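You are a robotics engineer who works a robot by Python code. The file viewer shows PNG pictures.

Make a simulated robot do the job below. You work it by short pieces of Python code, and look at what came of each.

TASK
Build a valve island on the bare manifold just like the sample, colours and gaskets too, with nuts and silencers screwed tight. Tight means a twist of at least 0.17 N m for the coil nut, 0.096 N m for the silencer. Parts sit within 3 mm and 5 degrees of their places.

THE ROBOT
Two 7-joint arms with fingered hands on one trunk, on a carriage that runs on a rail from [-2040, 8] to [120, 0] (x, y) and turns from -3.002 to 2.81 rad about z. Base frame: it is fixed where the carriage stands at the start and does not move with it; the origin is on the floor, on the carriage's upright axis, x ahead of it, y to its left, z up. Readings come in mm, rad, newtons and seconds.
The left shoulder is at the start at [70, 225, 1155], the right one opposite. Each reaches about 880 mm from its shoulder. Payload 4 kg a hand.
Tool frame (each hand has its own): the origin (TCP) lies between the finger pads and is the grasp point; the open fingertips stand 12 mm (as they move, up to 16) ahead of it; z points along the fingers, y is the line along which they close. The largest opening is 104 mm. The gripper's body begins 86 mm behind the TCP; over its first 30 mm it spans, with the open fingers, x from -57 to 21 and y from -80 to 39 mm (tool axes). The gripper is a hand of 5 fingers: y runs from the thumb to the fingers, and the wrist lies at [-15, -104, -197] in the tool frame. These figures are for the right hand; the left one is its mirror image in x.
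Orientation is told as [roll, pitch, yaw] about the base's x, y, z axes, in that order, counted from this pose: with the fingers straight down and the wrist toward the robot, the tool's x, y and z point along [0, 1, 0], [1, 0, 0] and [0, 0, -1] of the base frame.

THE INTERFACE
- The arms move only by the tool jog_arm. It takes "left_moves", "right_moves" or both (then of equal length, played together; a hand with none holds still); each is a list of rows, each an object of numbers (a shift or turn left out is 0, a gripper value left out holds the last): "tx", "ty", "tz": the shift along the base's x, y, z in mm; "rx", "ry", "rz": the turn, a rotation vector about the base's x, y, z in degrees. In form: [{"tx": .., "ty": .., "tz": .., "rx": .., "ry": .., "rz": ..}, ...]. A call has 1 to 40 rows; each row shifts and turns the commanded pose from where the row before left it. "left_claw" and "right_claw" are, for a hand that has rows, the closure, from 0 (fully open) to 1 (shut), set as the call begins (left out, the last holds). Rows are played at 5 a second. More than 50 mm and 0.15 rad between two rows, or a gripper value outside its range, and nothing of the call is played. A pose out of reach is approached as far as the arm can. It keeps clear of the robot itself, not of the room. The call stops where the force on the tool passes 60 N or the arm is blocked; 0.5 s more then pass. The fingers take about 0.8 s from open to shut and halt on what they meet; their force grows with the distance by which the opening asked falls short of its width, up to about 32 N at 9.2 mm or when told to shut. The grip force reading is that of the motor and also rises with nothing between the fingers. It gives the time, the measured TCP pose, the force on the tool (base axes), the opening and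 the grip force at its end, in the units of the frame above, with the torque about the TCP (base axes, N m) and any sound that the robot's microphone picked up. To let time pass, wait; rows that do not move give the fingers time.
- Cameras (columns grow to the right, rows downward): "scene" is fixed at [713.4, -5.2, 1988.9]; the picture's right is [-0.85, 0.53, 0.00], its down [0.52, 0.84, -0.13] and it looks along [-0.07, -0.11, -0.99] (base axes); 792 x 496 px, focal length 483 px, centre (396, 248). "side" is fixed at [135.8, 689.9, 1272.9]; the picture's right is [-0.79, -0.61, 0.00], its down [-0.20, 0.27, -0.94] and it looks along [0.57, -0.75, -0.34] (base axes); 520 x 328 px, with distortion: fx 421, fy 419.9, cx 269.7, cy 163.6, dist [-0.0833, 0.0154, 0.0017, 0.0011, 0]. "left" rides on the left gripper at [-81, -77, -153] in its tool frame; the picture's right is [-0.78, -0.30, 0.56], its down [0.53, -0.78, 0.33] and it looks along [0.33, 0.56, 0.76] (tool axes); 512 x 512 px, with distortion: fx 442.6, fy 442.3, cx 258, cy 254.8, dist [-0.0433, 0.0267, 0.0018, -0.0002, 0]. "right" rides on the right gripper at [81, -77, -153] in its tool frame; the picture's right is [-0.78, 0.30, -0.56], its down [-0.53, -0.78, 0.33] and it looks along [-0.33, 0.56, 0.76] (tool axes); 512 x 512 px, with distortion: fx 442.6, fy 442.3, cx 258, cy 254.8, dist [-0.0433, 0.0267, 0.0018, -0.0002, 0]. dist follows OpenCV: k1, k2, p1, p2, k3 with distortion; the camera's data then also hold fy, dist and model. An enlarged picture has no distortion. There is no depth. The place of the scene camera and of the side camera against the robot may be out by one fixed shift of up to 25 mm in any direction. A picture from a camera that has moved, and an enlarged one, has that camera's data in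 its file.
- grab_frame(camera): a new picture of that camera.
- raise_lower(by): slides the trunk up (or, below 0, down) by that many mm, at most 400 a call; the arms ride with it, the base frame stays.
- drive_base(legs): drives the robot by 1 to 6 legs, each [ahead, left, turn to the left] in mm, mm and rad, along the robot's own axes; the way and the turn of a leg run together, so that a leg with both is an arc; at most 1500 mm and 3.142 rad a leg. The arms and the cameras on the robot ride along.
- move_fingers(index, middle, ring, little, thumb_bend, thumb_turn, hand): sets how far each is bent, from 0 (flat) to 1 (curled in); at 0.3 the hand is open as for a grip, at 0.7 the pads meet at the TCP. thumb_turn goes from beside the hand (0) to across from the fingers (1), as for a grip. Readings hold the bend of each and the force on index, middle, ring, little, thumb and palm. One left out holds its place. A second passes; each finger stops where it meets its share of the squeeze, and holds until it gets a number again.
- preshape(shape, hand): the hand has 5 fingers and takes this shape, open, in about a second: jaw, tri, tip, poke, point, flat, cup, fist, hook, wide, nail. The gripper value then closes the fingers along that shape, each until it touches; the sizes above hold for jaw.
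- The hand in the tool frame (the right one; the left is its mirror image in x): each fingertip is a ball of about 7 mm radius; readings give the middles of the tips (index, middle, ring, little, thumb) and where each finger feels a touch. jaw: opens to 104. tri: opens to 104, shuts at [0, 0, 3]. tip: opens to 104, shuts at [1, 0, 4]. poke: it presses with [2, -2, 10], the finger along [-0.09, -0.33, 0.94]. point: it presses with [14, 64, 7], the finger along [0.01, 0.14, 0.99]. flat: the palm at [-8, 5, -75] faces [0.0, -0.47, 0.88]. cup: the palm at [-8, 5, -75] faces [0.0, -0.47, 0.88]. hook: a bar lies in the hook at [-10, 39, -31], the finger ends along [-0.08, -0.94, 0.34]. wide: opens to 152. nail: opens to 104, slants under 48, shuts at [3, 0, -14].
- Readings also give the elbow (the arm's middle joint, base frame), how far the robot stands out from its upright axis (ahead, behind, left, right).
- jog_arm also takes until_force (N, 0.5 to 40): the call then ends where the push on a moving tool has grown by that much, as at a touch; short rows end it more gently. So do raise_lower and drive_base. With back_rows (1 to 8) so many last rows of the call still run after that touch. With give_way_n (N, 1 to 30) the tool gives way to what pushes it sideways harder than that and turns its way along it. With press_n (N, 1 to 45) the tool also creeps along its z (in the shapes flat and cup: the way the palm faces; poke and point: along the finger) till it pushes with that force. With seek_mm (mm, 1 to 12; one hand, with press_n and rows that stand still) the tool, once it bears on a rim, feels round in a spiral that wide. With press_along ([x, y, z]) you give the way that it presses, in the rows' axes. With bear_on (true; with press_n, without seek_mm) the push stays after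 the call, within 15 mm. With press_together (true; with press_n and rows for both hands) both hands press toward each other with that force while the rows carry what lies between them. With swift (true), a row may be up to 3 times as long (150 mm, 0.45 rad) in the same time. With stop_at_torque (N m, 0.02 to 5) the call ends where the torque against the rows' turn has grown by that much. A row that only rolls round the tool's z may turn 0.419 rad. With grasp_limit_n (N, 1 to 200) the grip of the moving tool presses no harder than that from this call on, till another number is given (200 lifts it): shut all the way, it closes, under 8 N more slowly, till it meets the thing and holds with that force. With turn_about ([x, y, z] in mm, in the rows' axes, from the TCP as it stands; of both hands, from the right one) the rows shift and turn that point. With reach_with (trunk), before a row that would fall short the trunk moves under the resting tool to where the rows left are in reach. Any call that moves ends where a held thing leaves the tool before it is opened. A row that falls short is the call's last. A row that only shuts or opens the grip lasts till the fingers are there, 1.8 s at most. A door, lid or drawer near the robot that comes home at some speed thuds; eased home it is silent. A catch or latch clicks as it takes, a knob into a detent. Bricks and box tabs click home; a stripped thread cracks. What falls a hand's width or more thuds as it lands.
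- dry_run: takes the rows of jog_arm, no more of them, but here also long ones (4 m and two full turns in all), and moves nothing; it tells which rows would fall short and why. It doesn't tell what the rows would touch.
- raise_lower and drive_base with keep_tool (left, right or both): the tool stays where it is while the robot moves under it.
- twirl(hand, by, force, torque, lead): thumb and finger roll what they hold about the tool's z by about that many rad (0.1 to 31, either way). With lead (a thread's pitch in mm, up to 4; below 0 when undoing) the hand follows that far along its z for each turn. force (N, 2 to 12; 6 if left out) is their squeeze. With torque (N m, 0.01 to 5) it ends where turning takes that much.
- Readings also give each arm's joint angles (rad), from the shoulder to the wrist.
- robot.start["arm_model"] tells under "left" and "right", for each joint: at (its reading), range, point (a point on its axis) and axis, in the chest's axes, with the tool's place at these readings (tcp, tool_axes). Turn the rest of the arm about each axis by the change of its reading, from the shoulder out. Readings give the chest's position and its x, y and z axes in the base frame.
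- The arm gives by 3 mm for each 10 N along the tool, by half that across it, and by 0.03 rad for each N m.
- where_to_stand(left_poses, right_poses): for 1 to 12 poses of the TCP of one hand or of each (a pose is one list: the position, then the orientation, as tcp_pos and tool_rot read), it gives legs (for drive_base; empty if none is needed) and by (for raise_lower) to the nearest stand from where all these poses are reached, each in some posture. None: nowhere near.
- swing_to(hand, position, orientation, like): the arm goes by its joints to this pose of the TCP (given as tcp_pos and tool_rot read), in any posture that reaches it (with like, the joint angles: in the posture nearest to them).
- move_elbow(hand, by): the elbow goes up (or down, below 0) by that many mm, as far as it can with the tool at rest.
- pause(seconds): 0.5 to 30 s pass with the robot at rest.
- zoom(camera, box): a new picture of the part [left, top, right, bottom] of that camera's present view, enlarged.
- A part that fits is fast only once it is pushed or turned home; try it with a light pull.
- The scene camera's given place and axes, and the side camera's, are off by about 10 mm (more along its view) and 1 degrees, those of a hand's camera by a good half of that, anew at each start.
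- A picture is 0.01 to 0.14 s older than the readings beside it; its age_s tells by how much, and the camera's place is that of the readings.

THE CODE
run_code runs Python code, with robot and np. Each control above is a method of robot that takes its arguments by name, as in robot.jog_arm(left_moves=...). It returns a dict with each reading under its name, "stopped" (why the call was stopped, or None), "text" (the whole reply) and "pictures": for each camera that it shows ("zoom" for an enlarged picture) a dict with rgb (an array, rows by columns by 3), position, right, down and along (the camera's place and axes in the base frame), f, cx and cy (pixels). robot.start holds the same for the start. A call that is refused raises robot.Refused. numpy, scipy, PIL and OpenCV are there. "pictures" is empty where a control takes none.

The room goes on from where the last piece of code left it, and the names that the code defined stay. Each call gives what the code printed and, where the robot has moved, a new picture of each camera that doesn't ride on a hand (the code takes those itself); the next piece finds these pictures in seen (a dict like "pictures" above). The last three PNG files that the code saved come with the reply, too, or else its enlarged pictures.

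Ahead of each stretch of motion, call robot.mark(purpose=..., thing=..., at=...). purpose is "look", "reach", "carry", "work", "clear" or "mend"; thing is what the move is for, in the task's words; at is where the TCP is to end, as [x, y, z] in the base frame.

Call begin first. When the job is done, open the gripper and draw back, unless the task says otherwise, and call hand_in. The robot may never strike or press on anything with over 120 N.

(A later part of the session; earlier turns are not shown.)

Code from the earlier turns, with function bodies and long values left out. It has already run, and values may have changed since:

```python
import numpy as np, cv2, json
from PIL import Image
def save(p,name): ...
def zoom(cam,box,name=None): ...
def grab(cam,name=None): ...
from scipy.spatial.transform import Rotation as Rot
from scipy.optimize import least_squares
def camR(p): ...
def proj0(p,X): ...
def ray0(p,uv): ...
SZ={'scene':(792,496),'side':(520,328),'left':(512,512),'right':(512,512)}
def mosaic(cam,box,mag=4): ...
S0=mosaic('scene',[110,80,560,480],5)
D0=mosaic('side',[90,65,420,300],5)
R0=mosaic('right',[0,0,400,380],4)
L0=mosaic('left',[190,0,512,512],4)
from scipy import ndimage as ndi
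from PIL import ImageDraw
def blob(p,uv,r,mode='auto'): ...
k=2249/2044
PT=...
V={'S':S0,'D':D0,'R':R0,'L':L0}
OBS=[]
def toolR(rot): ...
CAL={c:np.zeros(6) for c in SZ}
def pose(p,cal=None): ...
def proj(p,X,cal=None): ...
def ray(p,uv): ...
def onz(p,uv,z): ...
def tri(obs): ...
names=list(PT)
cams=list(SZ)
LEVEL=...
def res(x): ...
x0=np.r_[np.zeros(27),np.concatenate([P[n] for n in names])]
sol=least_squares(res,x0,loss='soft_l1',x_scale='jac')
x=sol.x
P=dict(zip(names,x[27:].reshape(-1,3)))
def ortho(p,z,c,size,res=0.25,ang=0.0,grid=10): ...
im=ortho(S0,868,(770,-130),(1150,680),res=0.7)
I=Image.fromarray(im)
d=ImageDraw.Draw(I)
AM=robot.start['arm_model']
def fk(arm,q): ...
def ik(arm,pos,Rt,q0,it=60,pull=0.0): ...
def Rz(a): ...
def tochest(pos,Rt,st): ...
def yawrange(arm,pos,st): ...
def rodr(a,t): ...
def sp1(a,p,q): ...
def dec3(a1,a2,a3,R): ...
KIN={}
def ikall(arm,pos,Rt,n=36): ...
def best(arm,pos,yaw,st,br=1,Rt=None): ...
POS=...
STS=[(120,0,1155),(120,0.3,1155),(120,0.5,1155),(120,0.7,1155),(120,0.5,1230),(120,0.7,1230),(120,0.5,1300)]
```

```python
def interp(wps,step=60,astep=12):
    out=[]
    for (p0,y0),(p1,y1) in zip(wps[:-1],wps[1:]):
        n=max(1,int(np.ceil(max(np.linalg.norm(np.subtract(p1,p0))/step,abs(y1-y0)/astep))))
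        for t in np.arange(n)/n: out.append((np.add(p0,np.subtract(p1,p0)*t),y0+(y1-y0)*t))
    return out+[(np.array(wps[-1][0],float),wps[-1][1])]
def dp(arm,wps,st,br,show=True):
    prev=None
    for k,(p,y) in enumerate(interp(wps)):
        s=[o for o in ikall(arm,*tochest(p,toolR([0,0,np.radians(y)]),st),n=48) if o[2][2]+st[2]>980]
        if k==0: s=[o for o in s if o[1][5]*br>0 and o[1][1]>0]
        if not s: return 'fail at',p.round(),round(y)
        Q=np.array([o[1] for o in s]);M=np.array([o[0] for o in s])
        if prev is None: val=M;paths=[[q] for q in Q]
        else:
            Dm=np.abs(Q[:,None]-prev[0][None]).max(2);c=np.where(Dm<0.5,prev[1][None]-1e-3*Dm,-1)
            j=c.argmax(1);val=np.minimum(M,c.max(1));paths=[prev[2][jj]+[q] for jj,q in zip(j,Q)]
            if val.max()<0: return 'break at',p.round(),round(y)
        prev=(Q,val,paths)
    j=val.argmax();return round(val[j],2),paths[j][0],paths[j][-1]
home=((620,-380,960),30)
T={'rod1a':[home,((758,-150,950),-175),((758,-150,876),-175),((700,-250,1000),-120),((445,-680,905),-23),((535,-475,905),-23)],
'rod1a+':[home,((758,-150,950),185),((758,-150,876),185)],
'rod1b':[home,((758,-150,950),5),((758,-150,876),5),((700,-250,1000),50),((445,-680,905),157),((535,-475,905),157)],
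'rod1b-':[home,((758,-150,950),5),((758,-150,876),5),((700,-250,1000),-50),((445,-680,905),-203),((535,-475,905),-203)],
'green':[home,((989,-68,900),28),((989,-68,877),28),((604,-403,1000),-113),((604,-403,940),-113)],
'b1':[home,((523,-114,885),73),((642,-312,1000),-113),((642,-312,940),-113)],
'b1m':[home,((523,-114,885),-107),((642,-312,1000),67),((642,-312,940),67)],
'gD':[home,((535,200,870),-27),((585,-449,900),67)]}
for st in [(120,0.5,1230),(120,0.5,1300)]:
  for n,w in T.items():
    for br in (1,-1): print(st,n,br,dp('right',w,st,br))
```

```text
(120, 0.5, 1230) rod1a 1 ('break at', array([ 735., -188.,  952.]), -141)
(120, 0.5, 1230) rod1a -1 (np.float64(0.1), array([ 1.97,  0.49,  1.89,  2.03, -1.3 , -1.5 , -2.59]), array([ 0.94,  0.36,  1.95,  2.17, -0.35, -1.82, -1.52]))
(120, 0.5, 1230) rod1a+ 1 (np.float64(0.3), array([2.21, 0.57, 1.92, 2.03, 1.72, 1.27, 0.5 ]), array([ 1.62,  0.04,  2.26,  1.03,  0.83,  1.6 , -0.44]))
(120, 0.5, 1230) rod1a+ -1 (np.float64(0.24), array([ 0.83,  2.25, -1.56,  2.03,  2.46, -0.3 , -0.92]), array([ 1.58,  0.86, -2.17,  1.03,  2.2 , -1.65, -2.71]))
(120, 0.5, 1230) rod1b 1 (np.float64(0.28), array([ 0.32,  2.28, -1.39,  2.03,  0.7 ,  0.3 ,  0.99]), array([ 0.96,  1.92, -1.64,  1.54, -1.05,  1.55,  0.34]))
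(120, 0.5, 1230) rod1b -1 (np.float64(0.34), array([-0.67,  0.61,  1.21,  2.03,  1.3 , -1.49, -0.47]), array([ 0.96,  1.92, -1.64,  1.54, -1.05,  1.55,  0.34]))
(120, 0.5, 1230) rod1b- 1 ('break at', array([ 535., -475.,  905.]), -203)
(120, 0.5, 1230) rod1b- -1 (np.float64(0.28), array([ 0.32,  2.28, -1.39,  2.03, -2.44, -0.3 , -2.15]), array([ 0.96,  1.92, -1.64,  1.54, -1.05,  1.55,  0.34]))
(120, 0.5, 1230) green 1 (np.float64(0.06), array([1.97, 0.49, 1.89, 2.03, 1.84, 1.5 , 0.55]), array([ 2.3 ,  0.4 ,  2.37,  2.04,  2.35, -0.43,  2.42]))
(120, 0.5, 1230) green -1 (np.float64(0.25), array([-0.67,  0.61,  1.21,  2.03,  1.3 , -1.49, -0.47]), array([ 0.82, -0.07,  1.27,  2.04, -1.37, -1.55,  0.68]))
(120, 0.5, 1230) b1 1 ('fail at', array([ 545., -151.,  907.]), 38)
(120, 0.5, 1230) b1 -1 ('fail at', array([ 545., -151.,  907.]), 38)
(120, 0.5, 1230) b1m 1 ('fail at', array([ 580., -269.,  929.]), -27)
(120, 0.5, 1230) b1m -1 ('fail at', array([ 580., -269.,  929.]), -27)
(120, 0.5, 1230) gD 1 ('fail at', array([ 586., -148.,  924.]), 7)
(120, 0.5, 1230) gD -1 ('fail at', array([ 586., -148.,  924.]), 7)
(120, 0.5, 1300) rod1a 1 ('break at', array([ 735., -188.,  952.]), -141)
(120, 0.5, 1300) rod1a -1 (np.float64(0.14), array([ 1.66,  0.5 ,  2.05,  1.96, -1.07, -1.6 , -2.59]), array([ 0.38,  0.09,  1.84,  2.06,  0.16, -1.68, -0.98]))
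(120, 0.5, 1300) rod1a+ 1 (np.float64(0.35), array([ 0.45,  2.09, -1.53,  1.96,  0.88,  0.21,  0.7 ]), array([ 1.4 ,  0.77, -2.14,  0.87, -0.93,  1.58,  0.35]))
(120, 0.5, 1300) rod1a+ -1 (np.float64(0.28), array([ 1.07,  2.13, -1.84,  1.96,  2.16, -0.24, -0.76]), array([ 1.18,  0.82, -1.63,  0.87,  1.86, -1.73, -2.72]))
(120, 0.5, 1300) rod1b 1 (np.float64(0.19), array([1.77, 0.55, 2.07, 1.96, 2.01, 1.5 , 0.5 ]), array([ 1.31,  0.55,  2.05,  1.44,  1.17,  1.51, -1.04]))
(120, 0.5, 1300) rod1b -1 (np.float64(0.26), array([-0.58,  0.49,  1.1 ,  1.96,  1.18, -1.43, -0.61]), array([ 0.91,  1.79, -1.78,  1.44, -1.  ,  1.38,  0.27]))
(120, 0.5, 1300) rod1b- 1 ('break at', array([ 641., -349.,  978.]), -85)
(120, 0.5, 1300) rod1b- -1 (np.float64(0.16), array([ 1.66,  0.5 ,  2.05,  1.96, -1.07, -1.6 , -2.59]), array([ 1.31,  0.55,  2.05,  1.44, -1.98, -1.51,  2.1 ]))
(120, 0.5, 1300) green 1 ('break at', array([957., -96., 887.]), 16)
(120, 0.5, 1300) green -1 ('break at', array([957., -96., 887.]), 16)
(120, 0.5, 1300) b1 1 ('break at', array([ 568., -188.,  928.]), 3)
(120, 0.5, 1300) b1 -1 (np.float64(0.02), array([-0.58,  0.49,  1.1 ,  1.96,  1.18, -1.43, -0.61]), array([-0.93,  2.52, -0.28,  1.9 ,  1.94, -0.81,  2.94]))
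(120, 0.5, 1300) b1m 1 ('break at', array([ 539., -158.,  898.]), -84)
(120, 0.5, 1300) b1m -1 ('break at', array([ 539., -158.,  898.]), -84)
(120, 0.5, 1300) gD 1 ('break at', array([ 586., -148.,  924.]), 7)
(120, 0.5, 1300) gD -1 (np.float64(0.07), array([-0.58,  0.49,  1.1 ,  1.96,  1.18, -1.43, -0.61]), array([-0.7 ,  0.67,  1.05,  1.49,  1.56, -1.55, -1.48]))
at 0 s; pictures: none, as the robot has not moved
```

```python
def sols(arm,p,y,st,n=48,zmin=980):
    Rt=toolR([0,0,np.radians(y)]) if np.isscalar(y) else y
    return [o for o in ikall(arm,*tochest(p,Rt,st),n=n) if o[2][2]+st[2]>zmin]
st=(60,0.15,1200)
for y in (-150,-113,-70,-23,20,67,110,157):
    s=sols('right',(613,-380,900),y,st,n=24)
    s=[o for o in s if o[1][2]<0.6 and o[1][1]>0.3]
    print('yaw',y)
    for o in sorted(s,key=lambda o:(o[1][5]>0,o[2][2])): print('   %.2f'%o[0],o[1],(Rz(st[1])@o[2]+[st[0],0,st[2]]).round())
```

```text
yaw -150
   0.00 [-1.15  2.51  0.33  1.29  2.21 -1.48  2.95] [ 450. -367. 1297.]
   0.07 [ 1.53  0.94 -1.82  1.29 -1.54  1.93 -0.04] [ 415. -441. 1185.]
   0.23 [ 1.75  0.88 -2.21  1.29 -1.34  1.77 -0.06] [ 426. -427. 1229.]
   0.03 [ 1.9   0.77 -2.54  1.29 -1.14  1.62 -0.11] [ 438. -401. 1267.]
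   0.00 [-1.15  2.51  0.33  1.29 -0.93  1.48 -0.2 ] [ 450. -367. 1297.]
yaw -113
   0.02 [ 1.3   1.04 -1.5   1.58  1.13 -1.98  2.63] [ 385. -465. 1151.]
   0.20 [ 1.64  1.01 -1.98  1.58  1.33 -1.8   2.7 ] [ 398. -458. 1206.]
   0.18 [ 1.9   0.91 -2.39  1.58  1.51 -1.62  2.72] [ 412. -437. 1258.]
   0.07 [-1.09  2.38  0.45  1.58  1.69 -1.42  2.72] [ 426. -402. 1302.]
   0.01 [-1.01  2.55  0.22  1.58  1.88 -1.24  2.68] [ 440. -357. 1335.]
   0.02 [ 1.3   1.04 -1.5   1.58 -2.01  1.98 -0.51] [ 385. -465. 1151.]
   0.20 [ 1.64  1.01 -1.98  1.58 -1.81  1.8  -0.45] [ 398. -458. 1206.]
   0.18 [ 1.9   0.91 -2.39  1.58 -1.63  1.62 -0.42] [ 412. -437. 1258.]
   0.07 [-1.09  2.38  0.45  1.58 -1.45  1.42 -0.42] [ 426. -402. 1302.]
   0.01 [-1.01  2.55  0.22  1.58 -1.26  1.24 -0.46] [ 440. -357. 1335.]
yaw -70
   0.06 [ 0.48  0.99 -0.48  1.89  0.45 -1.95  1.71] [ 309. -473. 1037.]
   0.17 [ 0.75  1.15 -0.88  1.89  0.66 -1.83  1.9 ] [ 320. -496. 1098.]
   0.32 [ 1.28  1.23 -1.53  1.89  0.83 -1.69  2.07] [ 336. -503. 1162.]
   0.36 [ 1.82  1.17 -2.2   1.89  0.98 -1.51  2.2 ] [ 354. -493. 1226.]
   0.13 [-1.02  2.13  0.51  1.89  1.11 -1.33  2.31] [ 373. -466. 1283.]
   0.24 [-0.9   2.32  0.25  1.89  1.23 -1.13  2.4 ] [ 394. -425. 1332.]
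   0.04 [-0.86  2.52  0.06  1.89  1.33 -0.92  2.47] [ 413. -372. 1367.]
   0.06 [ 0.48  0.99 -0.48  1.89 -2.69  1.95 -1.43] [ 309. -473. 1037.]
   0.17 [ 0.75  1.15 -0.88  1.89 -2.49  1.83 -1.24] [ 320. -496. 1098.]
   0.32 [ 1.28  1.23 -1.53  1.89 -2.31  1.69 -1.07] [ 336. -503. 1162.]
   0.36 [ 1.82  1.17 -2.2   1.89 -2.16  1.51 -0.94] [ 354. -493. 1226.]
   0.13 [-1.02  2.13  0.51  1.89 -2.03  1.33 -0.83] [ 373. -466. 1283.]
   0.24 [-0.9   2.32  0.25  1.89 -1.91  1.13 -0.74] [ 394. -425. 1332.]
   0.04 [-0.86  2.52  0.06  1.89 -1.81  0.92 -0.67] [ 413. -372. 1367.]
yaw -23
   0.51 [ 0.04  1.03 -0.    2.    0.58 -1.43  0.9 ] [ 233. -496. 1026.]
   0.51 [ 0.09  1.24 -0.2   2.    0.67 -1.29  1.09] [ 240. -525. 1089.]
   0.51 [ 0.53  1.44 -0.78  2.    0.74 -1.15  1.28] [ 255. -537. 1156.]
   0.04 [ 2.14  1.41 -2.53  2.    0.78 -0.99  1.46] [ 276. -532. 1222.]
   0.46 [-0.69  1.93  0.16  2.    0.78 -0.83  1.67] [ 303. -511. 1283.]
   0.42 [-0.66  2.15 -0.02  2.    0.74 -0.67  1.91] [ 333. -475. 1334.]
   0.21 [-0.69  2.36 -0.15  2.    0.61 -0.53  2.22] [ 364. -426. 1373.]
   0.30 [ 0.04  1.03 -0.    2.   -2.57  1.43 -2.24] [ 233. -496. 1026.]
   0.39 [ 0.09  1.24 -0.2   2.   -2.47  1.29 -2.05] [ 240. -525. 1089.]
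   0.46 [ 0.53  1.44 -0.78  2.   -2.41  1.15 -1.87] [ 255. -537. 1156.]
   0.04 [ 2.14  1.41 -2.53  2.   -2.36  0.99 -1.68] [ 276. -532. 1222.]
   0.46 [-0.69  1.93  0.16  2.   -2.36  0.83 -1.47] [ 303. -511. 1283.]
   0.42 [-0.66  2.15 -0.02  2.   -2.4   0.67 -1.23] [ 333. -475. 1334.]
   0.21 [-0.69  2.36 -0.15  2.   -2.53  0.53 -0.92] [ 364. -426. 1373.]
yaw 20
   0.67 [-0.05  1.    0.22  1.84  1.1  -1.21 -0.08] [ 216. -496. 1019.]
   0.67 [-0.13  1.2   0.12  1.84  1.2  -1.01  0.02] [ 215. -526. 1077.]
   0.67 [-0.17  1.4  -0.    1.84  1.3  -0.81  0.1 ] [ 223. -542. 1140.]
   0.50 [-0.65  1.61  0.32  1.84  1.39 -0.6   0.17] [ 240. -544. 1203.]
   0.67 [-0.46  1.81 -0.05  1.84  1.5  -0.38  0.23] [ 264. -531. 1262.]
   0.56 [-0.52  2.01 -0.16  1.84  1.65 -0.17  0.23] [ 295. -505. 1314.]
   0.36 [-0.6   2.21 -0.25  1.84 -2.01 -0.05 -2.25] [ 330. -466. 1353.]
   0.16 [-0.69  2.4  -0.35  1.84 -1.57 -0.26 -2.54] [ 367. -418. 1379.]
   0.03 [-0.65  1.61  0.32  1.84 -1.75  0.6  -2.97] [ 240. -544. 1203.]
   0.09 [-0.46  1.81 -0.05  1.84 -1.65  0.38 -2.91] [ 264. -531. 1262.]
   0.09 [-0.52  2.01 -0.16  1.84 -1.5   0.17 -2.91] [ 295. -505. 1314.]
   0.36 [-0.6   2.21 -0.25  1.84  1.13  0.05  0.89] [ 330. -466. 1353.]
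   0.16 [-0.69  2.4  -0.35  1.84  1.58  0.26  0.6 ] [ 367. -418. 1379.]
yaw 67
   0.33 [ 0.3   0.84  0.19  1.49  1.37 -1.68 -1.07] [ 285. -452.  991.]
   0.51 [ 0.27  1.01  0.02  1.49  1.56 -1.5  -1.05] [ 272. -487. 1031.]
   0.69 [ 0.3   1.18 -0.21  1.49  1.75 -1.32 -1.07] [ 267. -513. 1079.]
   0.87 [ 0.53  1.34 -0.62  1.49  1.95 -1.14 -1.12] [ 270. -528. 1131.]
   0.67 [ 1.38  1.42 -1.65  1.49  2.19 -0.98 -1.22] [ 281. -531. 1185.]
   0.14 [-1.01  1.82  0.55  1.49  2.48 -0.85 -1.38] [ 299. -522. 1235.]
   0.04 [-0.82  1.98  0.17  1.49  2.82 -0.76 -1.6 ] [ 323. -502. 1280.]
   0.16 [-0.84  2.32 -0.21  1.49 -2.71 -0.78 -2.12] [ 382. -433. 1339.]
   0.08 [-0.9   2.49 -0.37  1.49 -2.38 -0.89 -2.33] [ 412. -389. 1350.]
   0.33 [ 0.3   0.84  0.19  1.49 -1.77  1.68  2.07] [ 285. -452.  991.]
   0.51 [ 0.27  1.01  0.02  1.49 -1.58  1.5   2.09] [ 272. -487. 1031.]
   0.69 [ 0.3   1.18 -0.21  1.49 -1.39  1.32  2.08] [ 267. -513. 1079.]
   0.87 [ 0.53  1.34 -0.62  1.49 -1.19  1.14  2.02] [ 270. -528. 1131.]
   0.91 [ 1.38  1.42 -1.65  1.49 -0.95  0.98  1.92] [ 281. -531. 1185.]
   0.14 [-1.01  1.82  0.55  1.49 -0.67  0.85  1.76] [ 299. -522. 1235.]
   0.33 [-0.82  1.98  0.17  1.49 -0.32  0.76  1.54] [ 323. -502. 1280.]
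   0.35 [-0.8   2.15 -0.04  1.49  0.06  0.74  1.27] [ 351. -471. 1315.]
   0.24 [-0.84  2.32 -0.21  1.49  0.44  0.78  1.02] [ 382. -433. 1339.]
   0.08 [-0.9   2.49 -0.37  1.49  0.76  0.89  0.81] [ 412. -389. 1350.]
yaw 110
   0.09 [ 0.68  0.94 -0.33  1.17  1.59 -1.92 -1.74] [ 346. -458. 1052.]
   0.23 [ 0.8   1.06 -0.66  1.17  1.8  -1.77 -1.76] [ 342. -480. 1089.]
   0.37 [ 1.04  1.15 -1.09  1.17  2.01 -1.63 -1.81] [ 344. -492. 1130.]
   0.50 [ 1.39  1.18 -1.64  1.17  2.23 -1.51 -1.89] [ 352. -494. 1173.]
   0.40 [ 1.72  1.14 -2.16  1.17  2.46 -1.4  -1.99] [ 364. -487. 1213.]
   0.06 [-1.09  2.51 -0.19  1.17 -2.81 -1.3  -2.57] [ 441. -376. 1308.]
   0.09 [ 0.68  0.94 -0.33  1.17 -1.55  1.92  1.4 ] [ 346. -458. 1052.]
   0.23 [ 0.8   1.06 -0.66  1.17 -1.34  1.77  1.38] [ 342. -480. 1089.]
   0.37 [ 1.04  1.15 -1.09  1.17 -1.13  1.63  1.33] [ 344. -492. 1130.]
   0.50 [ 1.39  1.18 -1.64  1.17 -0.91  1.51  1.25] [ 352. -494. 1173.]
   0.40 [ 1.72  1.14 -2.16  1.17 -0.68  1.4   1.15] [ 364. -487. 1213.]
   0.05 [-1.11  2.23  0.26  1.17 -0.18  1.28  0.88] [ 400. -444. 1278.]
   0.07 [-1.08  2.37  0.02  1.17  0.08  1.27  0.72] [ 420. -412. 1298.]
   0.06 [-1.09  2.51 -0.19  1.17  0.34  1.3   0.57] [ 441. -376. 1308.]
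yaw 157
   0.00 [ 1.21  0.97 -1.26  1.03  1.77 -2.   -2.48] [ 399. -448. 1132.]
   0.13 [ 1.43  0.98 -1.68  1.03  1.98 -1.88 -2.53] [ 405. -449. 1169.]
   0.24 [ 1.64  0.94 -2.08  1.03  2.19 -1.76 -2.59] [ 415. -441. 1205.]
   0.14 [ 1.79  0.86 -2.43  1.03  2.41 -1.66 -2.68] [ 427. -424. 1237.]
   0.00 [ 1.21  0.97 -1.26  1.03 -1.37  2.    0.66] [ 399. -448. 1132.]
   0.13 [ 1.43  0.98 -1.68  1.03 -1.16  1.88  0.62] [ 405. -449. 1169.]
   0.24 [ 1.64  0.94 -2.08  1.03 -0.95  1.76  0.55] [ 415. -441. 1205.]
   0.14 [ 1.79  0.86 -2.43  1.03 -0.74  1.66  0.46] [ 427. -424. 1237.]
at 0 s; pictures: none, as the robot has not moved
```

```python
LAST=dict(robot.start)
def upd(r):
    global LAST
    LAST=r; return r
def tcp(arm='right'): return np.array(LAST[arm+'_tcp_pos'],float)
def tR(arm='right'): return toolR(LAST[arm+'_tool_rot'])
def RY(yaw): return toolR([0,0,np.radians(yaw)])
CMD={a:[tcp(a),RY(0)] for a in('left','right')}   # commanded pose, as I keep it
def mkrows(p0,R0,wps,step=45,astep=8.0):
    """straight legs through waypoints (pos,R or None)"""
    rows=[]
    for w in wps:
        p1=np.array(w[0],float);R1=R0 if w[1] is None else (RY(w[1]) if np.isscalar(w[1]) else w[1])
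        stp=w[2] if len(w)>2 else step
        rv=Rot.from_matrix(R1@R0.T).as_rotvec(degrees=True);d=p1-p0
        n=max(1,int(np.ceil(max(np.linalg.norm(d)/stp,np.linalg.norm(rv)/astep)-1e-6)))
        rows+=[dict(tx=float(d[0]/n),ty=float(d[1]/n),tz=float(d[2]/n),rx=float(rv[0]/n),ry=float(rv[1]/n),rz=float(rv[2]/n)) for _ in range(n)]
        p0,R0=p1,R1
    return rows,p0,R0
def brief(r,arm='right'):
    print('t',r['t'],'stop:',r['stopped'],'| pos',r[arm+'_tcp_pos'],'rot',np.degrees(r[arm+'_tool_rot']).round(2).tolist(),'F',r[arm+'_contact_force'],'T',r[arm+'_wrist_torque'],'w',r[arm+'_gripper_width'],'g',r[arm+'_gripper_force'],'ff',r[arm+'_finger forces'],'q',np.round(r[arm+'_joint angles'],2).tolist())
rowsL,_,_=mkrows(*CMD['left'],[((520,280,1150),None),((380,420,1000),None),((290,400,800),None),((260,380,690),None)])
print(len(rowsL)); print(robot.dry_run(left_moves=rowsL)['text'])
stA=(90,0.2,1155)
for nm,p,y in [('gB',(640,2,930),-35),('gA',(802,33,870),4),('gD',(535,200,870),-27),('g1',(642,-312,900),67)]:
    s=[o for o in sols('right',p,y,stA,n=24) if o[1][5]<0 and o[1][1]>0.3 and o[1][2]<1.2]
    print(nm)
    for o in sorted(s,key=lambda o:o[2][2]): print('   %.2f'%o[0],o[1],(Rz(stA[1])@o[2]+[stA[0],0,stA[2]]).round())
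```

```text
20
left hand would fall short: row 19, 20 (row 19: joint 3, 5 at its end (1 is at the shoulder); short by 24.0 mm and 0.0 rad; another posture of the arm reaches the last pose; with reach_with the robot looks for a place from which the rows are in reach)
left fingertips at the last pose, as now bent (base frame): [[318.0, 374.0, 687.0], [319.0, 391.0, 686.0], [320.0, 408.0, 690.0], [317.0, 423.0, 709.0], [201.0, 380.0, 689.0]]
gB
   0.17 [ 1.61  0.44 -1.7   1.85  1.05 -1.84  2.18] [ 538. -269. 1165.]
   0.36 [ 1.83  0.39 -1.95  1.85  1.22 -1.65  2.27] [ 532. -254. 1229.]
gA
   0.67 [ 1.15  0.37 -1.13  1.31  0.59 -1.34  0.97] [ 517. -251. 1030.]
   0.77 [ 1.31  0.41 -1.41  1.31  0.75 -1.24  1.11] [ 530. -262. 1075.]
   0.82 [ 1.48  0.42 -1.69  1.31  0.91 -1.11  1.23] [ 538. -261. 1122.]
   0.61 [ 1.64  0.38 -1.96  1.31  1.07 -0.98  1.33] [ 541. -249. 1169.]
   0.35 [ 1.78  0.3  -2.22  1.31  1.22 -0.83  1.42] [ 539. -227. 1212.]
gD
g1
   0.54 [ 0.23  1.07  0.05  1.71  1.58 -1.46 -0.81] [ 318. -488. 1001.]
   0.74 [ 0.26  1.26 -0.16  1.71  1.75 -1.26 -0.83] [ 313. -514. 1056.]
   0.81 [ 0.62  1.44 -0.69  1.71  1.94 -1.07 -0.89] [ 315. -526. 1117.]
   0.11 [ 2.21  1.44 -2.45  1.71  2.17 -0.89 -1.  ] [ 325. -524. 1177.]
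   0.22 [-0.93  1.7   0.69  1.71  2.17 -0.89 -1.  ] [ 325. -524. 1177.]
   0.40 [-0.57  1.88  0.16  1.71  2.47 -0.74 -1.19] [ 341. -508. 1234.]
   0.01 [-0.55  2.07 -0.04  1.71  2.85 -0.64 -1.47] [ 362. -479. 1284.]
   0.12 [-0.65  2.45 -0.32  1.71 -2.58 -0.7  -2.12] [ 416. -390. 1348.]
at 0 s; pictures: scene, side
```

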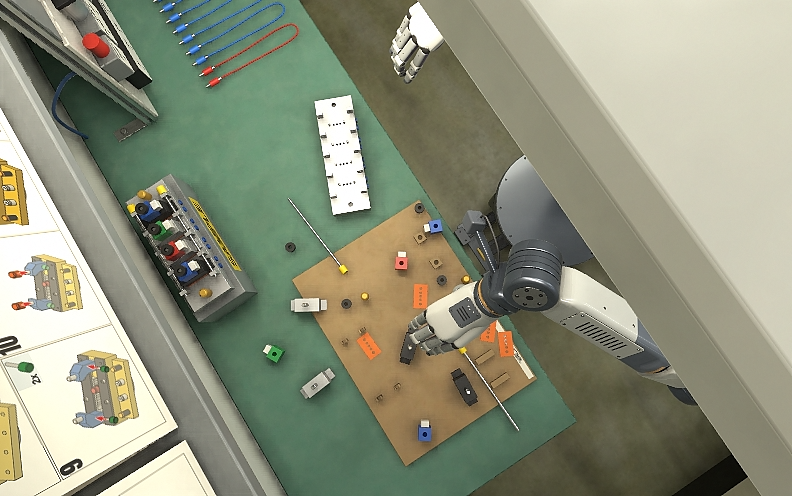

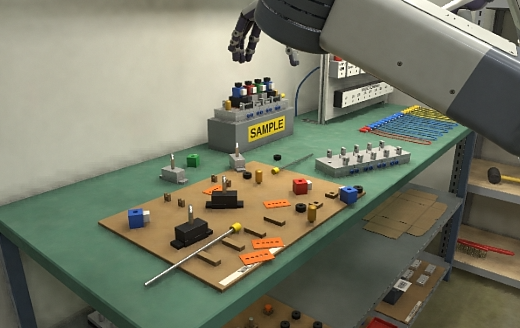

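```python
def show(nm,p,y,st,k=2):
    s=[o for o in sols('right',p,y,st,n=36) if o[1][5]<0 and o[1][2]<0.9 and o[1][0]>-0.5]
    s=sorted(s,key=lambda o:-o[0])[:k]
    if not s: print(nm,y,'none')
    for o in s: print('%5s %4d   %.2f'%(nm,y,o[0]),o[1],(Rz(st[1])@o[2]+[st[0],0,st[2]]).round())
for st in [(90,0.2,1155),(60,0.35,1155),(120,0.42,1155),(120,0.42,1230)]:
    print(st)
    for nm,p,y in [('gA',(802,33,870),4),('gB',(640,2,870),-35),('gB',(640,2,870),145),('gC',(550,150,870),-39),('gC',(550,150,870),141),('gD',(535,200,870),-27),('gD',(535,200,870),153),('g1',(642,-312,890),67),('v1',(642,-312,910),-23),('K2',(669,227,888),88),('G1',(868,-121,888),-32),('G2',(945,40,880),3),('r2',(626,152,876),-2),('green',(989,-68,877),28),('b2',(798,260,885),55),('b1',(523,-114,885),73),('b1',(523,-114,885),163),('c3',(604,-403,940),-113),('c1',(642,-312,940),-113),('c4',(585,-449,940),-113),('rsb',(445,-680,905),157),('reb',(535,-475,905),157),('re',(535,-475,905),-23),('sil',(530,28,890),60),('nutE',(529,-172,876),60)]:
        show(nm,p,y,st,1)
```

```text
(90, 0.2, 1155)
   gA    4   0.82 [ 1.42  0.42 -1.59  1.31  0.86 -1.16  1.19] [ 536. -263. 1107.]
   gB  -35   0.42 [ 1.72  0.36 -2.02  1.82  1.12 -1.59  2.33] [ 539. -245. 1195.]
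   gB  145   0.58 [ 1.5   0.5  -1.72  1.23  2.22 -1.43 -1.7 ] [ 533. -288. 1129.]
   gC  -39   0.28 [ 1.72 -0.12 -1.98  1.59  1.37 -1.68  2.58] [ 518.  -83. 1197.]
   gC  141   0.66 [ 1.35  0.26 -1.51  1.36  1.98 -1.29 -1.26] [ 537. -207. 1084.]
   gD  -27   0.22 [ 1.61 -0.18 -1.87  1.52  1.18 -1.74  2.39] [ 512.  -63. 1161.]
   gD  153   0.45 [ 1.44  0.05 -1.64  1.14  2.13 -1.35 -1.48] [ 533. -135. 1109.]
   g1   67   0.81 [ 0.95  1.47 -1.09  1.7   2.   -0.99 -0.93] [ 318. -526. 1131.]
   v1  -23   0.36 [ 1.1   1.44 -1.23  2.15  0.82 -1.35  1.4 ] [ 327. -523. 1133.]
   K2   88   0.53 [ 1.46  0.13 -1.6   1.1   1.77 -0.88 -0.47] [ 539. -164. 1116.]
   G1  -32   0.70 [ 1.6   0.48 -1.86  1.08  1.06 -1.24  1.53] [ 535. -283. 1157.]
G2 3 none
   r2   -2   0.54 [ 1.6   0.14 -1.84  1.65  0.94 -1.45  1.86] [ 542. -168. 1159.]
green 28 none
b2 55 none
   b1   73   0.23 [ 1.96  1.24 -2.28  2.28  1.51 -0.59 -0.1 ] [ 383. -494. 1190.]
   b1  163   0.59 [ 1.68  0.86 -1.94  1.82  2.22 -1.41 -1.85] [ 482. -401. 1174.]
   c3 -113   0.14 [ 2.19  1.19 -2.39  1.81  1.45 -1.87  2.68] [ 384. -487. 1223.]
   c1 -113   0.13 [ 2.13  0.86 -2.43  1.7   1.69 -1.75  2.81] [ 453. -409. 1266.]
   c4 -113   0.00 [ 1.92  1.4  -2.02  1.84  1.25 -2.    2.54] [ 342. -517. 1173.]
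  rsb  157   0.10 [-0.46  1.88 -0.45  0.92  2.28 -1.73  2.9 ] [ 325. -515. 1232.]
  reb  157   0.07 [ 1.83  1.47 -2.02  1.42  1.97 -1.94 -2.57] [ 322. -526. 1160.]
   re  -23   0.32 [ 0.26  2.21 -1.    2.19  0.69 -0.44  1.69] [ 223. -492. 1340.]
  sil   60   0.28 [ 0.88  0.73 -1.04  2.24  0.91 -1.3   0.45] [ 453. -375.  995.]
 nutE   60   0.21 [ 0.58  1.47 -0.85  2.31  1.35 -0.79 -0.04] [ 307. -529. 1122.]
(60, 0.35, 1155)
   gA    4   0.84 [ 1.38  0.62 -1.52  1.35  0.85 -1.16  1.16] [ 531. -260. 1101.]
   gB  -35   0.39 [ 1.7   0.58 -2.01  1.86  1.07 -1.61  2.3 ] [ 537. -248. 1185.]
   gB  145   0.56 [ 1.47  0.7  -1.67  1.26  2.2  -1.45 -1.71] [ 528. -284. 1125.]
   gC  -39   0.39 [ 1.82  0.04 -2.11  1.66  1.45 -1.58  2.62] [ 514.  -68. 1228.]
   gC  141   0.77 [ 1.44  0.46 -1.63  1.41  2.1  -1.21 -1.31] [ 540. -205. 1112.]
   gD  -27   0.35 [ 1.7  -0.01 -1.98  1.6   1.27 -1.65  2.45] [ 513.  -51. 1192.]
   gD  153   0.66 [ 1.43  0.26 -1.61  1.22  2.11 -1.35 -1.47] [ 536. -137. 1106.]
   g1   67   0.77 [-0.38  1.33  0.41  1.66  1.85 -1.18 -0.92] [ 307. -503. 1080.]
   v1  -23   0.38 [-0.26  2.17 -0.32  2.13  0.91 -0.75  1.88] [ 362. -432. 1330.]
   K2   88   0.74 [ 1.44  0.34 -1.56  1.17  1.75 -0.89 -0.46] [ 540. -165. 1113.]
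   G1  -32   0.73 [ 1.59  0.68 -1.84  1.1   1.04 -1.24  1.51] [ 531. -279. 1154.]
G2 3 none
   r2   -2   0.59 [ 1.7   0.31 -1.98  1.71  1.   -1.37  1.93] [ 540. -158. 1190.]
green 28 none
   b2   55   0.35 [ 1.51 -0.04 -1.83  0.38  1.95 -0.78 -0.27] [ 509.  -40. 1128.]
   b1   73   0.24 [-0.49  2.12 -0.05  2.27  1.95 -0.18 -0.43] [ 398. -425. 1302.]
   b1  163   0.54 [ 1.65  1.07 -1.89  1.83  2.18 -1.47 -1.86] [ 470. -398. 1162.]
   c3 -113   0.37 [-0.44  2.17 -0.08  1.79  1.7  -1.49  2.63] [ 393. -418. 1318.]
   c1 -113   0.09 [ 2.05  1.14 -2.26  1.7   1.52 -1.92  2.78] [ 442. -422. 1216.]
   c4 -113   0.44 [-0.26  2.1  -0.27  1.81  1.62 -1.48  2.56] [ 362. -444. 1313.]
  rsb  157   0.27 [-0.41  1.88 -0.84  0.78  2.55 -1.69  2.73] [ 360. -480. 1230.]
  reb  157   0.22 [-0.03  1.77 -0.41  1.36  2.15 -1.78 -2.72] [ 337. -495. 1215.]
   re  -23   0.37 [ 1.05  2.19 -1.51  2.14  0.98 -0.69  1.12] [ 154. -512. 1246.]
  sil   60   0.25 [ 1.91  0.93 -2.22  2.26  0.94 -0.68  0.93] [ 488. -363. 1216.]
 nutE   60   0.22 [-0.3   2.15 -0.38  2.29  1.76 -0.04 -0.18] [ 369. -435. 1320.]
(120, 0.42, 1155)
   gA    4   0.75 [ 1.41  0.81 -1.61  1.68  0.81 -1.25  1.38] [ 595. -289. 1115.]
   gB  -35   0.36 [ 1.79  0.63 -2.12  2.1   1.13 -1.65  2.54] [ 608. -232. 1207.]
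   gB  145   0.66 [ 1.54  0.91 -1.78  1.62  2.21 -1.28 -1.58] [ 585. -319. 1143.]
   gC  -39   0.19 [ 2.1  -0.16 -2.37  1.84  1.76 -1.26  2.81] [ 517.    5. 1312.]
   gC  141   0.80 [ 1.34  0.6  -1.53  1.71  1.93 -1.16 -1.07] [ 607. -222. 1090.]
   gD  -27   0.33 [ 1.78 -0.03 -2.03  1.77  1.39 -1.65  2.67] [ 570.  -16. 1216.]
   gD  153   0.75 [ 1.36  0.4  -1.54  1.53  1.98 -1.26 -1.23] [ 609. -153. 1089.]
   g1   67   0.62 [ 1.12  1.92 -1.47  1.89  2.23 -0.82 -1.12] [ 330. -510. 1199.]
   v1  -23   0.16 [-0.16  2.4  -0.68  2.36  0.55 -0.61  2.36] [ 422. -372. 1393.]
   K2   88   0.91 [ 1.36  0.51 -1.47  1.51  1.49 -0.91 -0.16] [ 611. -191. 1094.]
   G1  -32   0.60 [ 1.53  0.94 -1.72  1.5   0.91 -1.41  1.66] [ 580. -329. 1144.]
   G2    3   0.93 [ 1.45  0.55 -1.59  0.96  1.01 -1.02  0.96] [ 613. -202. 1119.]
   r2   -2   0.50 [ 1.78  0.34 -2.06  1.93  1.03 -1.43  2.16] [ 608. -134. 1214.]
green   28   0.65 [ 1.12  0.51 -0.47  0.69  0.79 -1.09 -0.22] [ 595. -209. 1040.]
   b2   55   0.71 [ 1.42  0.31 -1.52  1.06  1.28 -0.87  0.28] [ 608. -120. 1107.]
   b1   73   0.01 [-0.46  2.51 -0.43  2.5  -1.33 -0.35  2.91] [ 484. -312. 1388.]
   b1  163   0.41 [ 1.81  1.25 -2.09  2.11  2.15 -1.35 -1.75] [ 517. -417. 1175.]
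   c3 -113   0.29 [-0.14  2.27 -0.51  2.05  1.71 -1.32  2.7 ] [ 426. -401. 1363.]
   c1 -113   0.16 [-0.46  2.4  -0.15  1.98  1.91 -1.32  2.81] [ 487. -335. 1370.]
   c4 -113   0.38 [ 0.23  2.13 -0.76  2.05  1.53 -1.48  2.62] [ 374. -457. 1322.]
  rsb  157   0.28 [ 0.26  1.96 -1.51  1.01  2.46 -1.58  2.72] [ 382. -482. 1261.]
  reb  157   0.25 [ 0.89  1.93 -1.32  1.6   2.08 -1.76 -2.7 ] [ 340. -505. 1222.]
   re  -23   0.12 [ 0.51  2.45 -1.56  2.26  0.15 -0.27  2.12] [ 260. -439. 1372.]
  sil   60   0.02 [ 0.54  0.95 -0.73  2.49  0.81 -1.38  0.56] [ 494. -373.  983.]
 nutE   60   0.01 [-0.4   2.47 -0.68  2.5  -1.31 -0.46  2.9 ] [ 471. -332. 1387.]
(120, 0.42, 1230)
   gA    4   0.82 [ 1.35  0.76 -1.74  1.59  0.71 -1.11  1.49] [ 596. -275. 1170.]
   gB  -35   0.34 [ 1.52  0.63 -2.05  2.01  0.92 -1.66  2.54] [ 611. -232. 1207.]
   gB  145   0.76 [ 1.29  0.87 -1.64  1.53  2.07 -1.25 -1.63] [ 582. -311. 1163.]
   gC  -39   0.17 [ 1.54  0.09 -2.04  1.75  1.24 -1.73  2.83] [ 592.  -51. 1209.]
   gC  141   0.89 [ 1.28  0.57 -1.65  1.62  1.91 -1.03 -1.19] [ 603. -214. 1142.]
   gD  -27   0.31 [ 1.53 -0.01 -2.03  1.68  1.16 -1.7   2.67] [ 576.  -18. 1207.]
   gD  153   0.77 [ 1.29  0.37 -1.64  1.44  1.97 -1.15 -1.35] [ 602. -145. 1137.]
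   g1   67   0.67 [ 1.41  1.84 -1.89  1.82  2.17 -0.72 -1.19] [ 347. -510. 1235.]
   v1  -23   0.23 [-0.45  2.25 -0.57  2.29  0.3  -0.74  2.58] [ 481. -383. 1407.]
   K2   88   0.89 [ 1.3   0.49 -1.59  1.44  1.48 -0.75 -0.2 ] [ 606. -184. 1147.]
   G1  -32   0.71 [ 1.47  0.89 -1.85  1.42  0.87 -1.26  1.77] [ 586. -313. 1201.]
   G2    3   0.81 [ 1.36  0.49 -1.68  0.85  1.01 -0.87  1.01] [ 610. -184. 1165.]
   r2   -2   0.54 [ 1.54  0.34 -2.03  1.84  0.82 -1.46  2.16] [ 613. -133. 1212.]
green   28   0.47 [ 1.07  0.44 -0.39  0.51  0.76 -0.93 -0.34] [ 589. -188. 1098.]
   b2   55   0.67 [ 1.34  0.27 -1.62  0.96  1.29 -0.72  0.26] [ 600. -109. 1153.]
   b1   73   0.11 [-0.47  0.68  0.3   2.4   1.1  -1.34 -0.5 ] [ 274. -418.  989.]
   b1  163   0.49 [ 1.33  1.23 -1.77  2.02  1.97 -1.3  -1.78] [ 520. -411. 1194.]
   c3 -113   0.22 [ 0.26  1.77 -0.71  2.01  1.32 -1.69  2.79] [ 413. -483. 1286.]
   c1 -113   0.05 [ 2.05  1.36 -2.41  1.94  1.41 -1.83  2.95] [ 485. -444. 1256.]
   c4 -113   0.32 [ 0.86  1.83 -1.3   2.01  1.23 -1.69  2.66] [ 368. -501. 1278.]
  rsb  157   0.28 [ 0.3   1.8  -1.6   0.92  2.48 -1.48  2.73] [ 397. -491. 1285.]
  reb  157   0.28 [ 1.12  1.83 -1.66  1.54  2.   -1.64 -2.72] [ 356. -507. 1258.]
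   re  -23   0.32 [ 0.44  2.22 -1.66  2.19 -0.26 -0.44  2.52] [ 316. -469. 1400.]
  sil   60   0.12 [ 0.25  0.88 -0.68  2.39  0.61 -1.25  0.43] [ 445. -379. 1014.]
 nutE   60   0.13 [-0.47  2.05 -0.59  2.39 -0.77 -0.31  2.14] [ 475. -423. 1355.]
at 0 s; pictures: none, as the robot has not moved
```

```python
rowsL,pL,RL=mkrows(*CMD['left'],[((520,280,1150),None),((390,410,1010),None),((330,420,900),None)],step=49)
robot.mark(purpose='clear',thing='left hand, off the parts board',at=[330,420,900])
r=upd(robot.jog_arm(left_moves=rowsL));brief(r,'left')
robot.mark(purpose='reach',thing='gasket',at=[802,33,960])
r=upd(robot.drive_base(legs=[[60,0,0.35]]));print(r['text'])
r=upd(robot.preshape(shape='nail',hand='right'));brief(r);print(r['right_fingertips'],r['right_bend'])
```

```text
t 3.4 stop: None | pos [329.9, 417.6, 899.2] rot [-0.06, -0.06, 0.0] F [-0.1, -1.1, -0.4] T [-0.03, 0.02, -0.01] w 103.7 g 0.0 ff [0.0, 0.0, 0.0, 0.0, 0.0, 0.0] q [1.71, 2.09, -1.91, 2.44, -2.06, 0.89, -2.66]
t: 5.2
left_tcp_pos: [223.3, 506.2, 899.5]
left_tool_rot: [0.001, 0.0, 0.353]
left_contact_force: [0.9, -0.3, -0.2]
left_wrist_torque: [0.01, 0.02, 0.0]
left_gripper_width: 103.7
left_gripper_force: 0.1
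left_shape: jaw
left_bend: [0.3, 0.3, 0.3, 0.3, 0.3, 0.97]
left_finger forces: [0.0, 0.0, 0.0, 0.1, 0.0, 0.1]
left_fingertips: [[-5.8, 57.7, 3.3], [11.1, 58.4, 4.1], [27.8, 60.3, -0.5], [42.8, 56.6, -18.7], [-0.5, -59.0, 2.1]]
left_joint angles: [1.714, 2.086, -1.906, 2.436, -2.061, 0.897, -2.662]
left_elbow: [-199.6, 471.9, 1128.8]
right_tcp_pos: [555.1, -173.0, 1199.1]
right_tool_rot: [-0.001, 0.0, 0.353]
right_contact_force: [0.3, 0.1, -0.5]
right_wrist_torque: [0.0, 0.0, 0.02]
right_gripper_width: 103.7
right_gripper_force: 0.0
right_shape: jaw
right_bend: [0.3, 0.3, 0.3, 0.3, 0.3, 0.97]
right_finger forces: [0.0, 0.0, 0.1, 0.0, 0.1, 0.0]
right_fingertips: [[5.6, 58.3, 2.5], [-11.5, 58.5, 3.8], [-28.6, 59.3, 0.1], [-43.1, 57.3, -19.0], [0.2, -58.7, 1.4]]
right_joint angles: [1.442, 1.189, -0.475, 2.121, -1.621, 2.009, -2.37]
right_elbow: [439.8, -432.7, 1153.9]
trunk travel left (down, up): [-650.0, 290.0]
robot x, y, heading: [56.1, -1.4, 0.356]
stands out: [483.0, 2216.0, 928.0, 616.0]
chest position: [58.2, -1.1, 1154.8]
chest axes: [[0.9385, 0.3454, -0.0004], [-0.3454, 0.9385, -0.0001], [0.0003, 0.0003, 1.0]]
t 6.1 stop: None | pos [554.9, -173.2, 1199.2] rot [-0.06, 0.0, 20.23] F [0.1, -0.4, 0.4] T [0.04, 0.0, 0.04] w 97.8 g 0.0 ff [0.0, 0.1, 0.0, 0.0, 0.0, 0.0] q [1.44, 1.19, -0.48, 2.12, -1.62, 2.01, -2.37]
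[[-0.2, 57.6, 1.9], [-8.8, -2.8, -42.7], [-26.7, -7.8, -50.3], [-36.9, -8.6, -55.4], [0.2, -58.7, 1.4]] [0.31, 0.9, 0.92, 0.93, 0.3, 0.97]
at 6 s; pictures: scene, side
```

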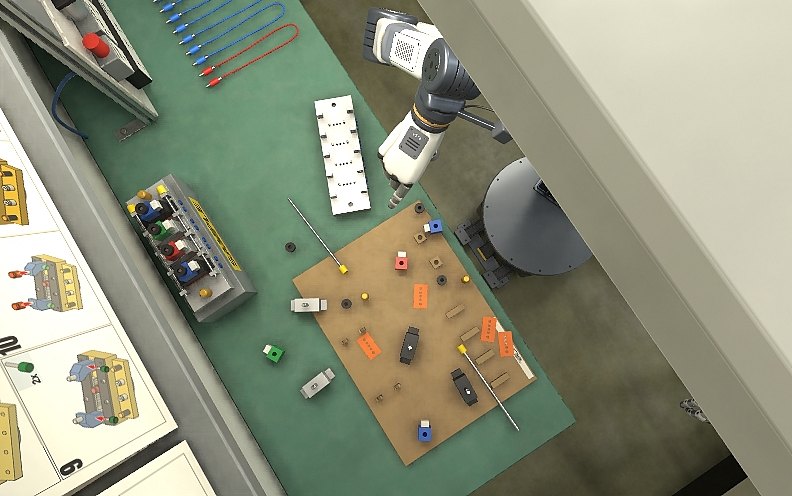

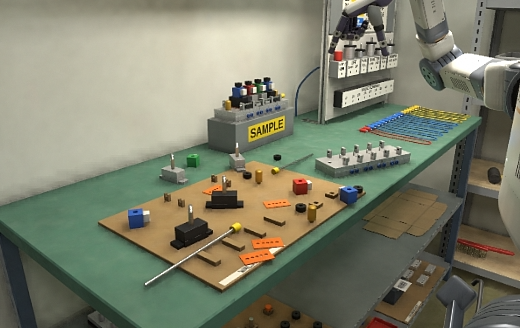

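```python
S1=mosaic('scene',[240,80,560,480],5)
R1=mosaic('right',[0,0,512,400],3)
R1['tp']=tcp();R1['tR']=tR()
save(R1,'a.png')
print(R1['position'],tcp()+tR()@np.array([81,-77,-153.]))
```

```text
[ 455.3 -123.8 1351.5] [ 454.59 -123.67 1352.12]
at 19 s; pictures: a.png
```

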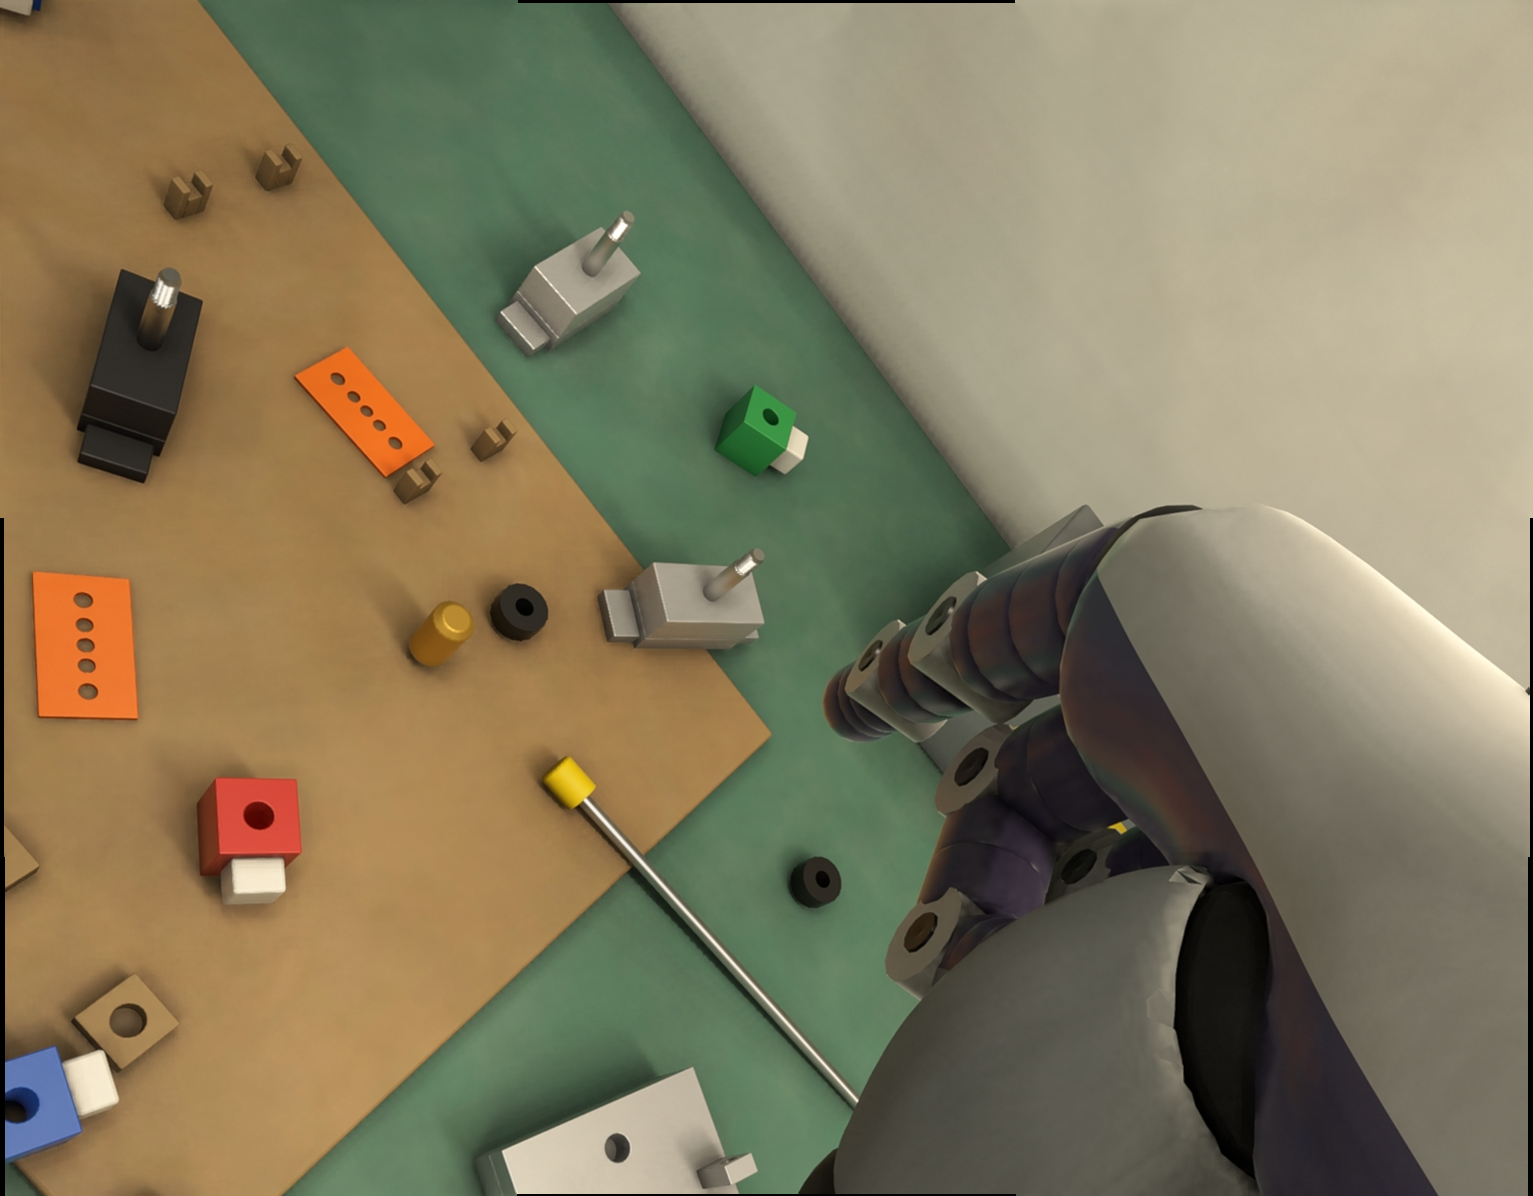

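```python
from scipy.sparse import lil_matrix
def pose(p,cal=None,dv=None):
    c=(cal or CAL)[p['cam']]; R=p.get('_R')
    if R is None: R=p['_R']=camR(p)
    t=p['position']+R@c[:3]; R=R@Rot.from_rotvec(c[3:]).as_matrix()
    d=p.get('dv') if dv is None else dv
    if d is not None:   # noise of the tool reading, about the TCP
        Rd=Rot.from_rotvec(d[3:]).as_matrix(); o=p['tp']
        t=o+Rd@(t-o)+d[:3]; R=Rd@R
    return t,R
def proj(p,X,cal=None,dv=None):
    t,R=pose(p,cal,dv); c=(np.atleast_2d(X)-t)@R
    return np.stack([p['f']*c[:,0]/c[:,2]+p['cx'],p['f']*c[:,1]/c[:,2]+p['cy']],1)
R0['tp']=np.array(robot.start['right_tcp_pos']);L0['tp']=np.array(robot.start['left_tcp_pos'])
R0['tR']=toolR(robot.start['right_tool_rot'])
def addobs(v,d,sg0=1.0):
    for n,(a,b,r) in d.items():
        uv=np.array([a,b],float);sg=sg0
        if r:
            q=blob(V[v],uv,r)
            if q is not None and np.linalg.norm(q-uv)<max(3,0.4*r): uv=q;sg=0.4*sg0
            else: print('fail',n,v,q,uv)
        OBS[:]=[o for o in OBS if not(o[0]==v and o[1]==n)]
        OBS.append((v,n,uv,sg))
EXTRA=[]
def ba(verbose=True):
    global P
    names=sorted({o[1] for o in OBS})
    for n in names:
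        if n not in P: P[n]=tri([(V[v],uv) for v,m,uv,s in OBS if m==n])[0]
    hv=[v for v in V if V[v]['cam'] in('left','right')]
    idx={n:i for i,n in enumerate(names)}
    G={v:([idx[o[1]] for o in OBS if o[0]==v],np.array([o[2] for o in OBS if o[0]==v]),np.array([o[3] for o in OBS if o[0]==v])) for v in V}
    n0=27+6*len(hv)
    def res(x):
        cal={c:x[6*i:6*i+6] for i,c in enumerate(cams)}; sh=x[24:27]; dv=dict(zip(hv,x[27:n0].reshape(-1,6))); X=x[n0:].reshape(-1,3)
        r=[((proj(V[v],X[i],cal,dv.get(v))-uv)/s[:,None]).ravel() for v,(i,uv,s) in G.items() if len(i)]
        for c,v in (('scene','S'),('side','D')):
            r.append((cal[c][:3]-sh@V[v]['_R'])/[6,6,10]); r.append(cal[c][3:]/0.01)
        r.append(sh/12)
        for c in ('left','right'): r.append(cal[c][:3]/3.5); r.append(cal[c][3:]/0.006)
        for v in hv: r.append(dv[v]/([0.25]*3+[0.0008]*3))
        for g in LEVEL:
            z=np.array([X[idx[n]][2] for n in g if n in idx]); r.append((z-z.mean())/0.1)
        for f in EXTRA: r.append(f(cal))
        return np.concatenate(r)
    x0=np.r_[np.concatenate([CAL[c] for c in cams]),np.zeros(3),np.concatenate([V[v].get('dv',np.zeros(6)) for v in hv]),np.concatenate([P[n] for n in names])]
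    sol=least_squares(res,x0,loss='soft_l1',f_scale=2.0,x_scale='jac',max_nfev=30);x=sol.x
    C=np.linalg.inv(sol.jac.T@sol.jac);sd=np.sqrt(np.diag(C))
    for i,c in enumerate(cams):
        CAL[c]=x[6*i:6*i+6]
        if verbose: print(c,CAL[c][:3],np.degrees(CAL[c][3:]),'sd',sd[6*i:6*i+3],np.degrees(sd[6*i+3:6*i+6]))
    for v,d in zip(hv,x[27:n0].reshape(-1,6)):
        V[v]['dv']=d
        if verbose: print(' dv',v,d[:3],d[3:]*1000)
    P.update(zip(names,x[n0:].reshape(-1,3)))
    bad=[(v,n,(proj(V[v],P[n])[0]-uv).round(1).tolist()) for v,n,uv,s in OBS if np.linalg.norm(proj(V[v],P[n])[0]-uv)>3*s]
    print('cost',round(sol.cost,1),'n',len(OBS),'bad',bad)
    for n in('h1','h4','gA1'): print(n,P[n],sd[n0+3*idx[n]:n0+3*idx[n]+3])
    print('h1-h4',np.linalg.norm(P['h1']-P['h4']),'p1-p4',np.linalg.norm(P['p1']-P['p4']))
V['R1']=R1
addobs('R1',dict(gA1=(395,443,7),gA2=(337,378,7),gB1=(88,691,9),gB2=(83,600,9),cR=(258,815,15),cG=(770,416,8),nutV=(524,607,0),nutG=(822,879,0),silV=(453,618,0),h1=(617,1147,0),c1b=(693,1068,0),c1f=(501,1148,0),sq1=(128,1020,0),stG1=(757,555,0),stG2=(627,217,0),stK1=(169,277,0)))
ba()
r=robot.grab_frame(camera='right');print(r['text'][:200], r.keys())
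```

```text
scene [ 18.89  -5.24 -15.37] [-0.52 -0.36  1.  ] sd [3.81 2.73 4.33] [0.09 0.15 0.19]
side [ 6.93 11.64 -8.89] [ 0.07 -0.31 -0.75] sd [2.82 2.85 3.14] [0.04 0.19 0.08]
left [-0.62  1.59 -1.46] [ 0.37  0.35 -0.51] sd [2.34 2.48 2.4 ] [0.16 0.17 0.17]
right [0.87 2.87 0.52] [-0.18 -0.05 -0.76] sd [2.4  2.04 2.35] [0.13 0.11 0.16]
 dv R [-0.01  0.05 -0.26] [-0.03  1.15 -0.04]
 dv L [-0.01  0.    0.  ] [-0.19 -0.08 -0.  ]
 dv R1 [ 0.03 -0.06  0.26] [ 0.25 -0.94  0.15]
cost 37.8 n 114 bad []
h1 [ 661.5  -267.89  882.8 ] [3.19 2.85 3.42]
h4 [ 565.18 -500.01  882.79] [3.26 3.57 3.42]
gA1 [804.21  16.91 863.22] [3.58 2.67 3.5 ]
h1-h4 251.31133930912736 p1-p4 150.78796264329083
taken dict_keys(['stopped', 'text', 'taken', 'pictures'])
at 21 s; pictures: none, as the robot has not moved
```

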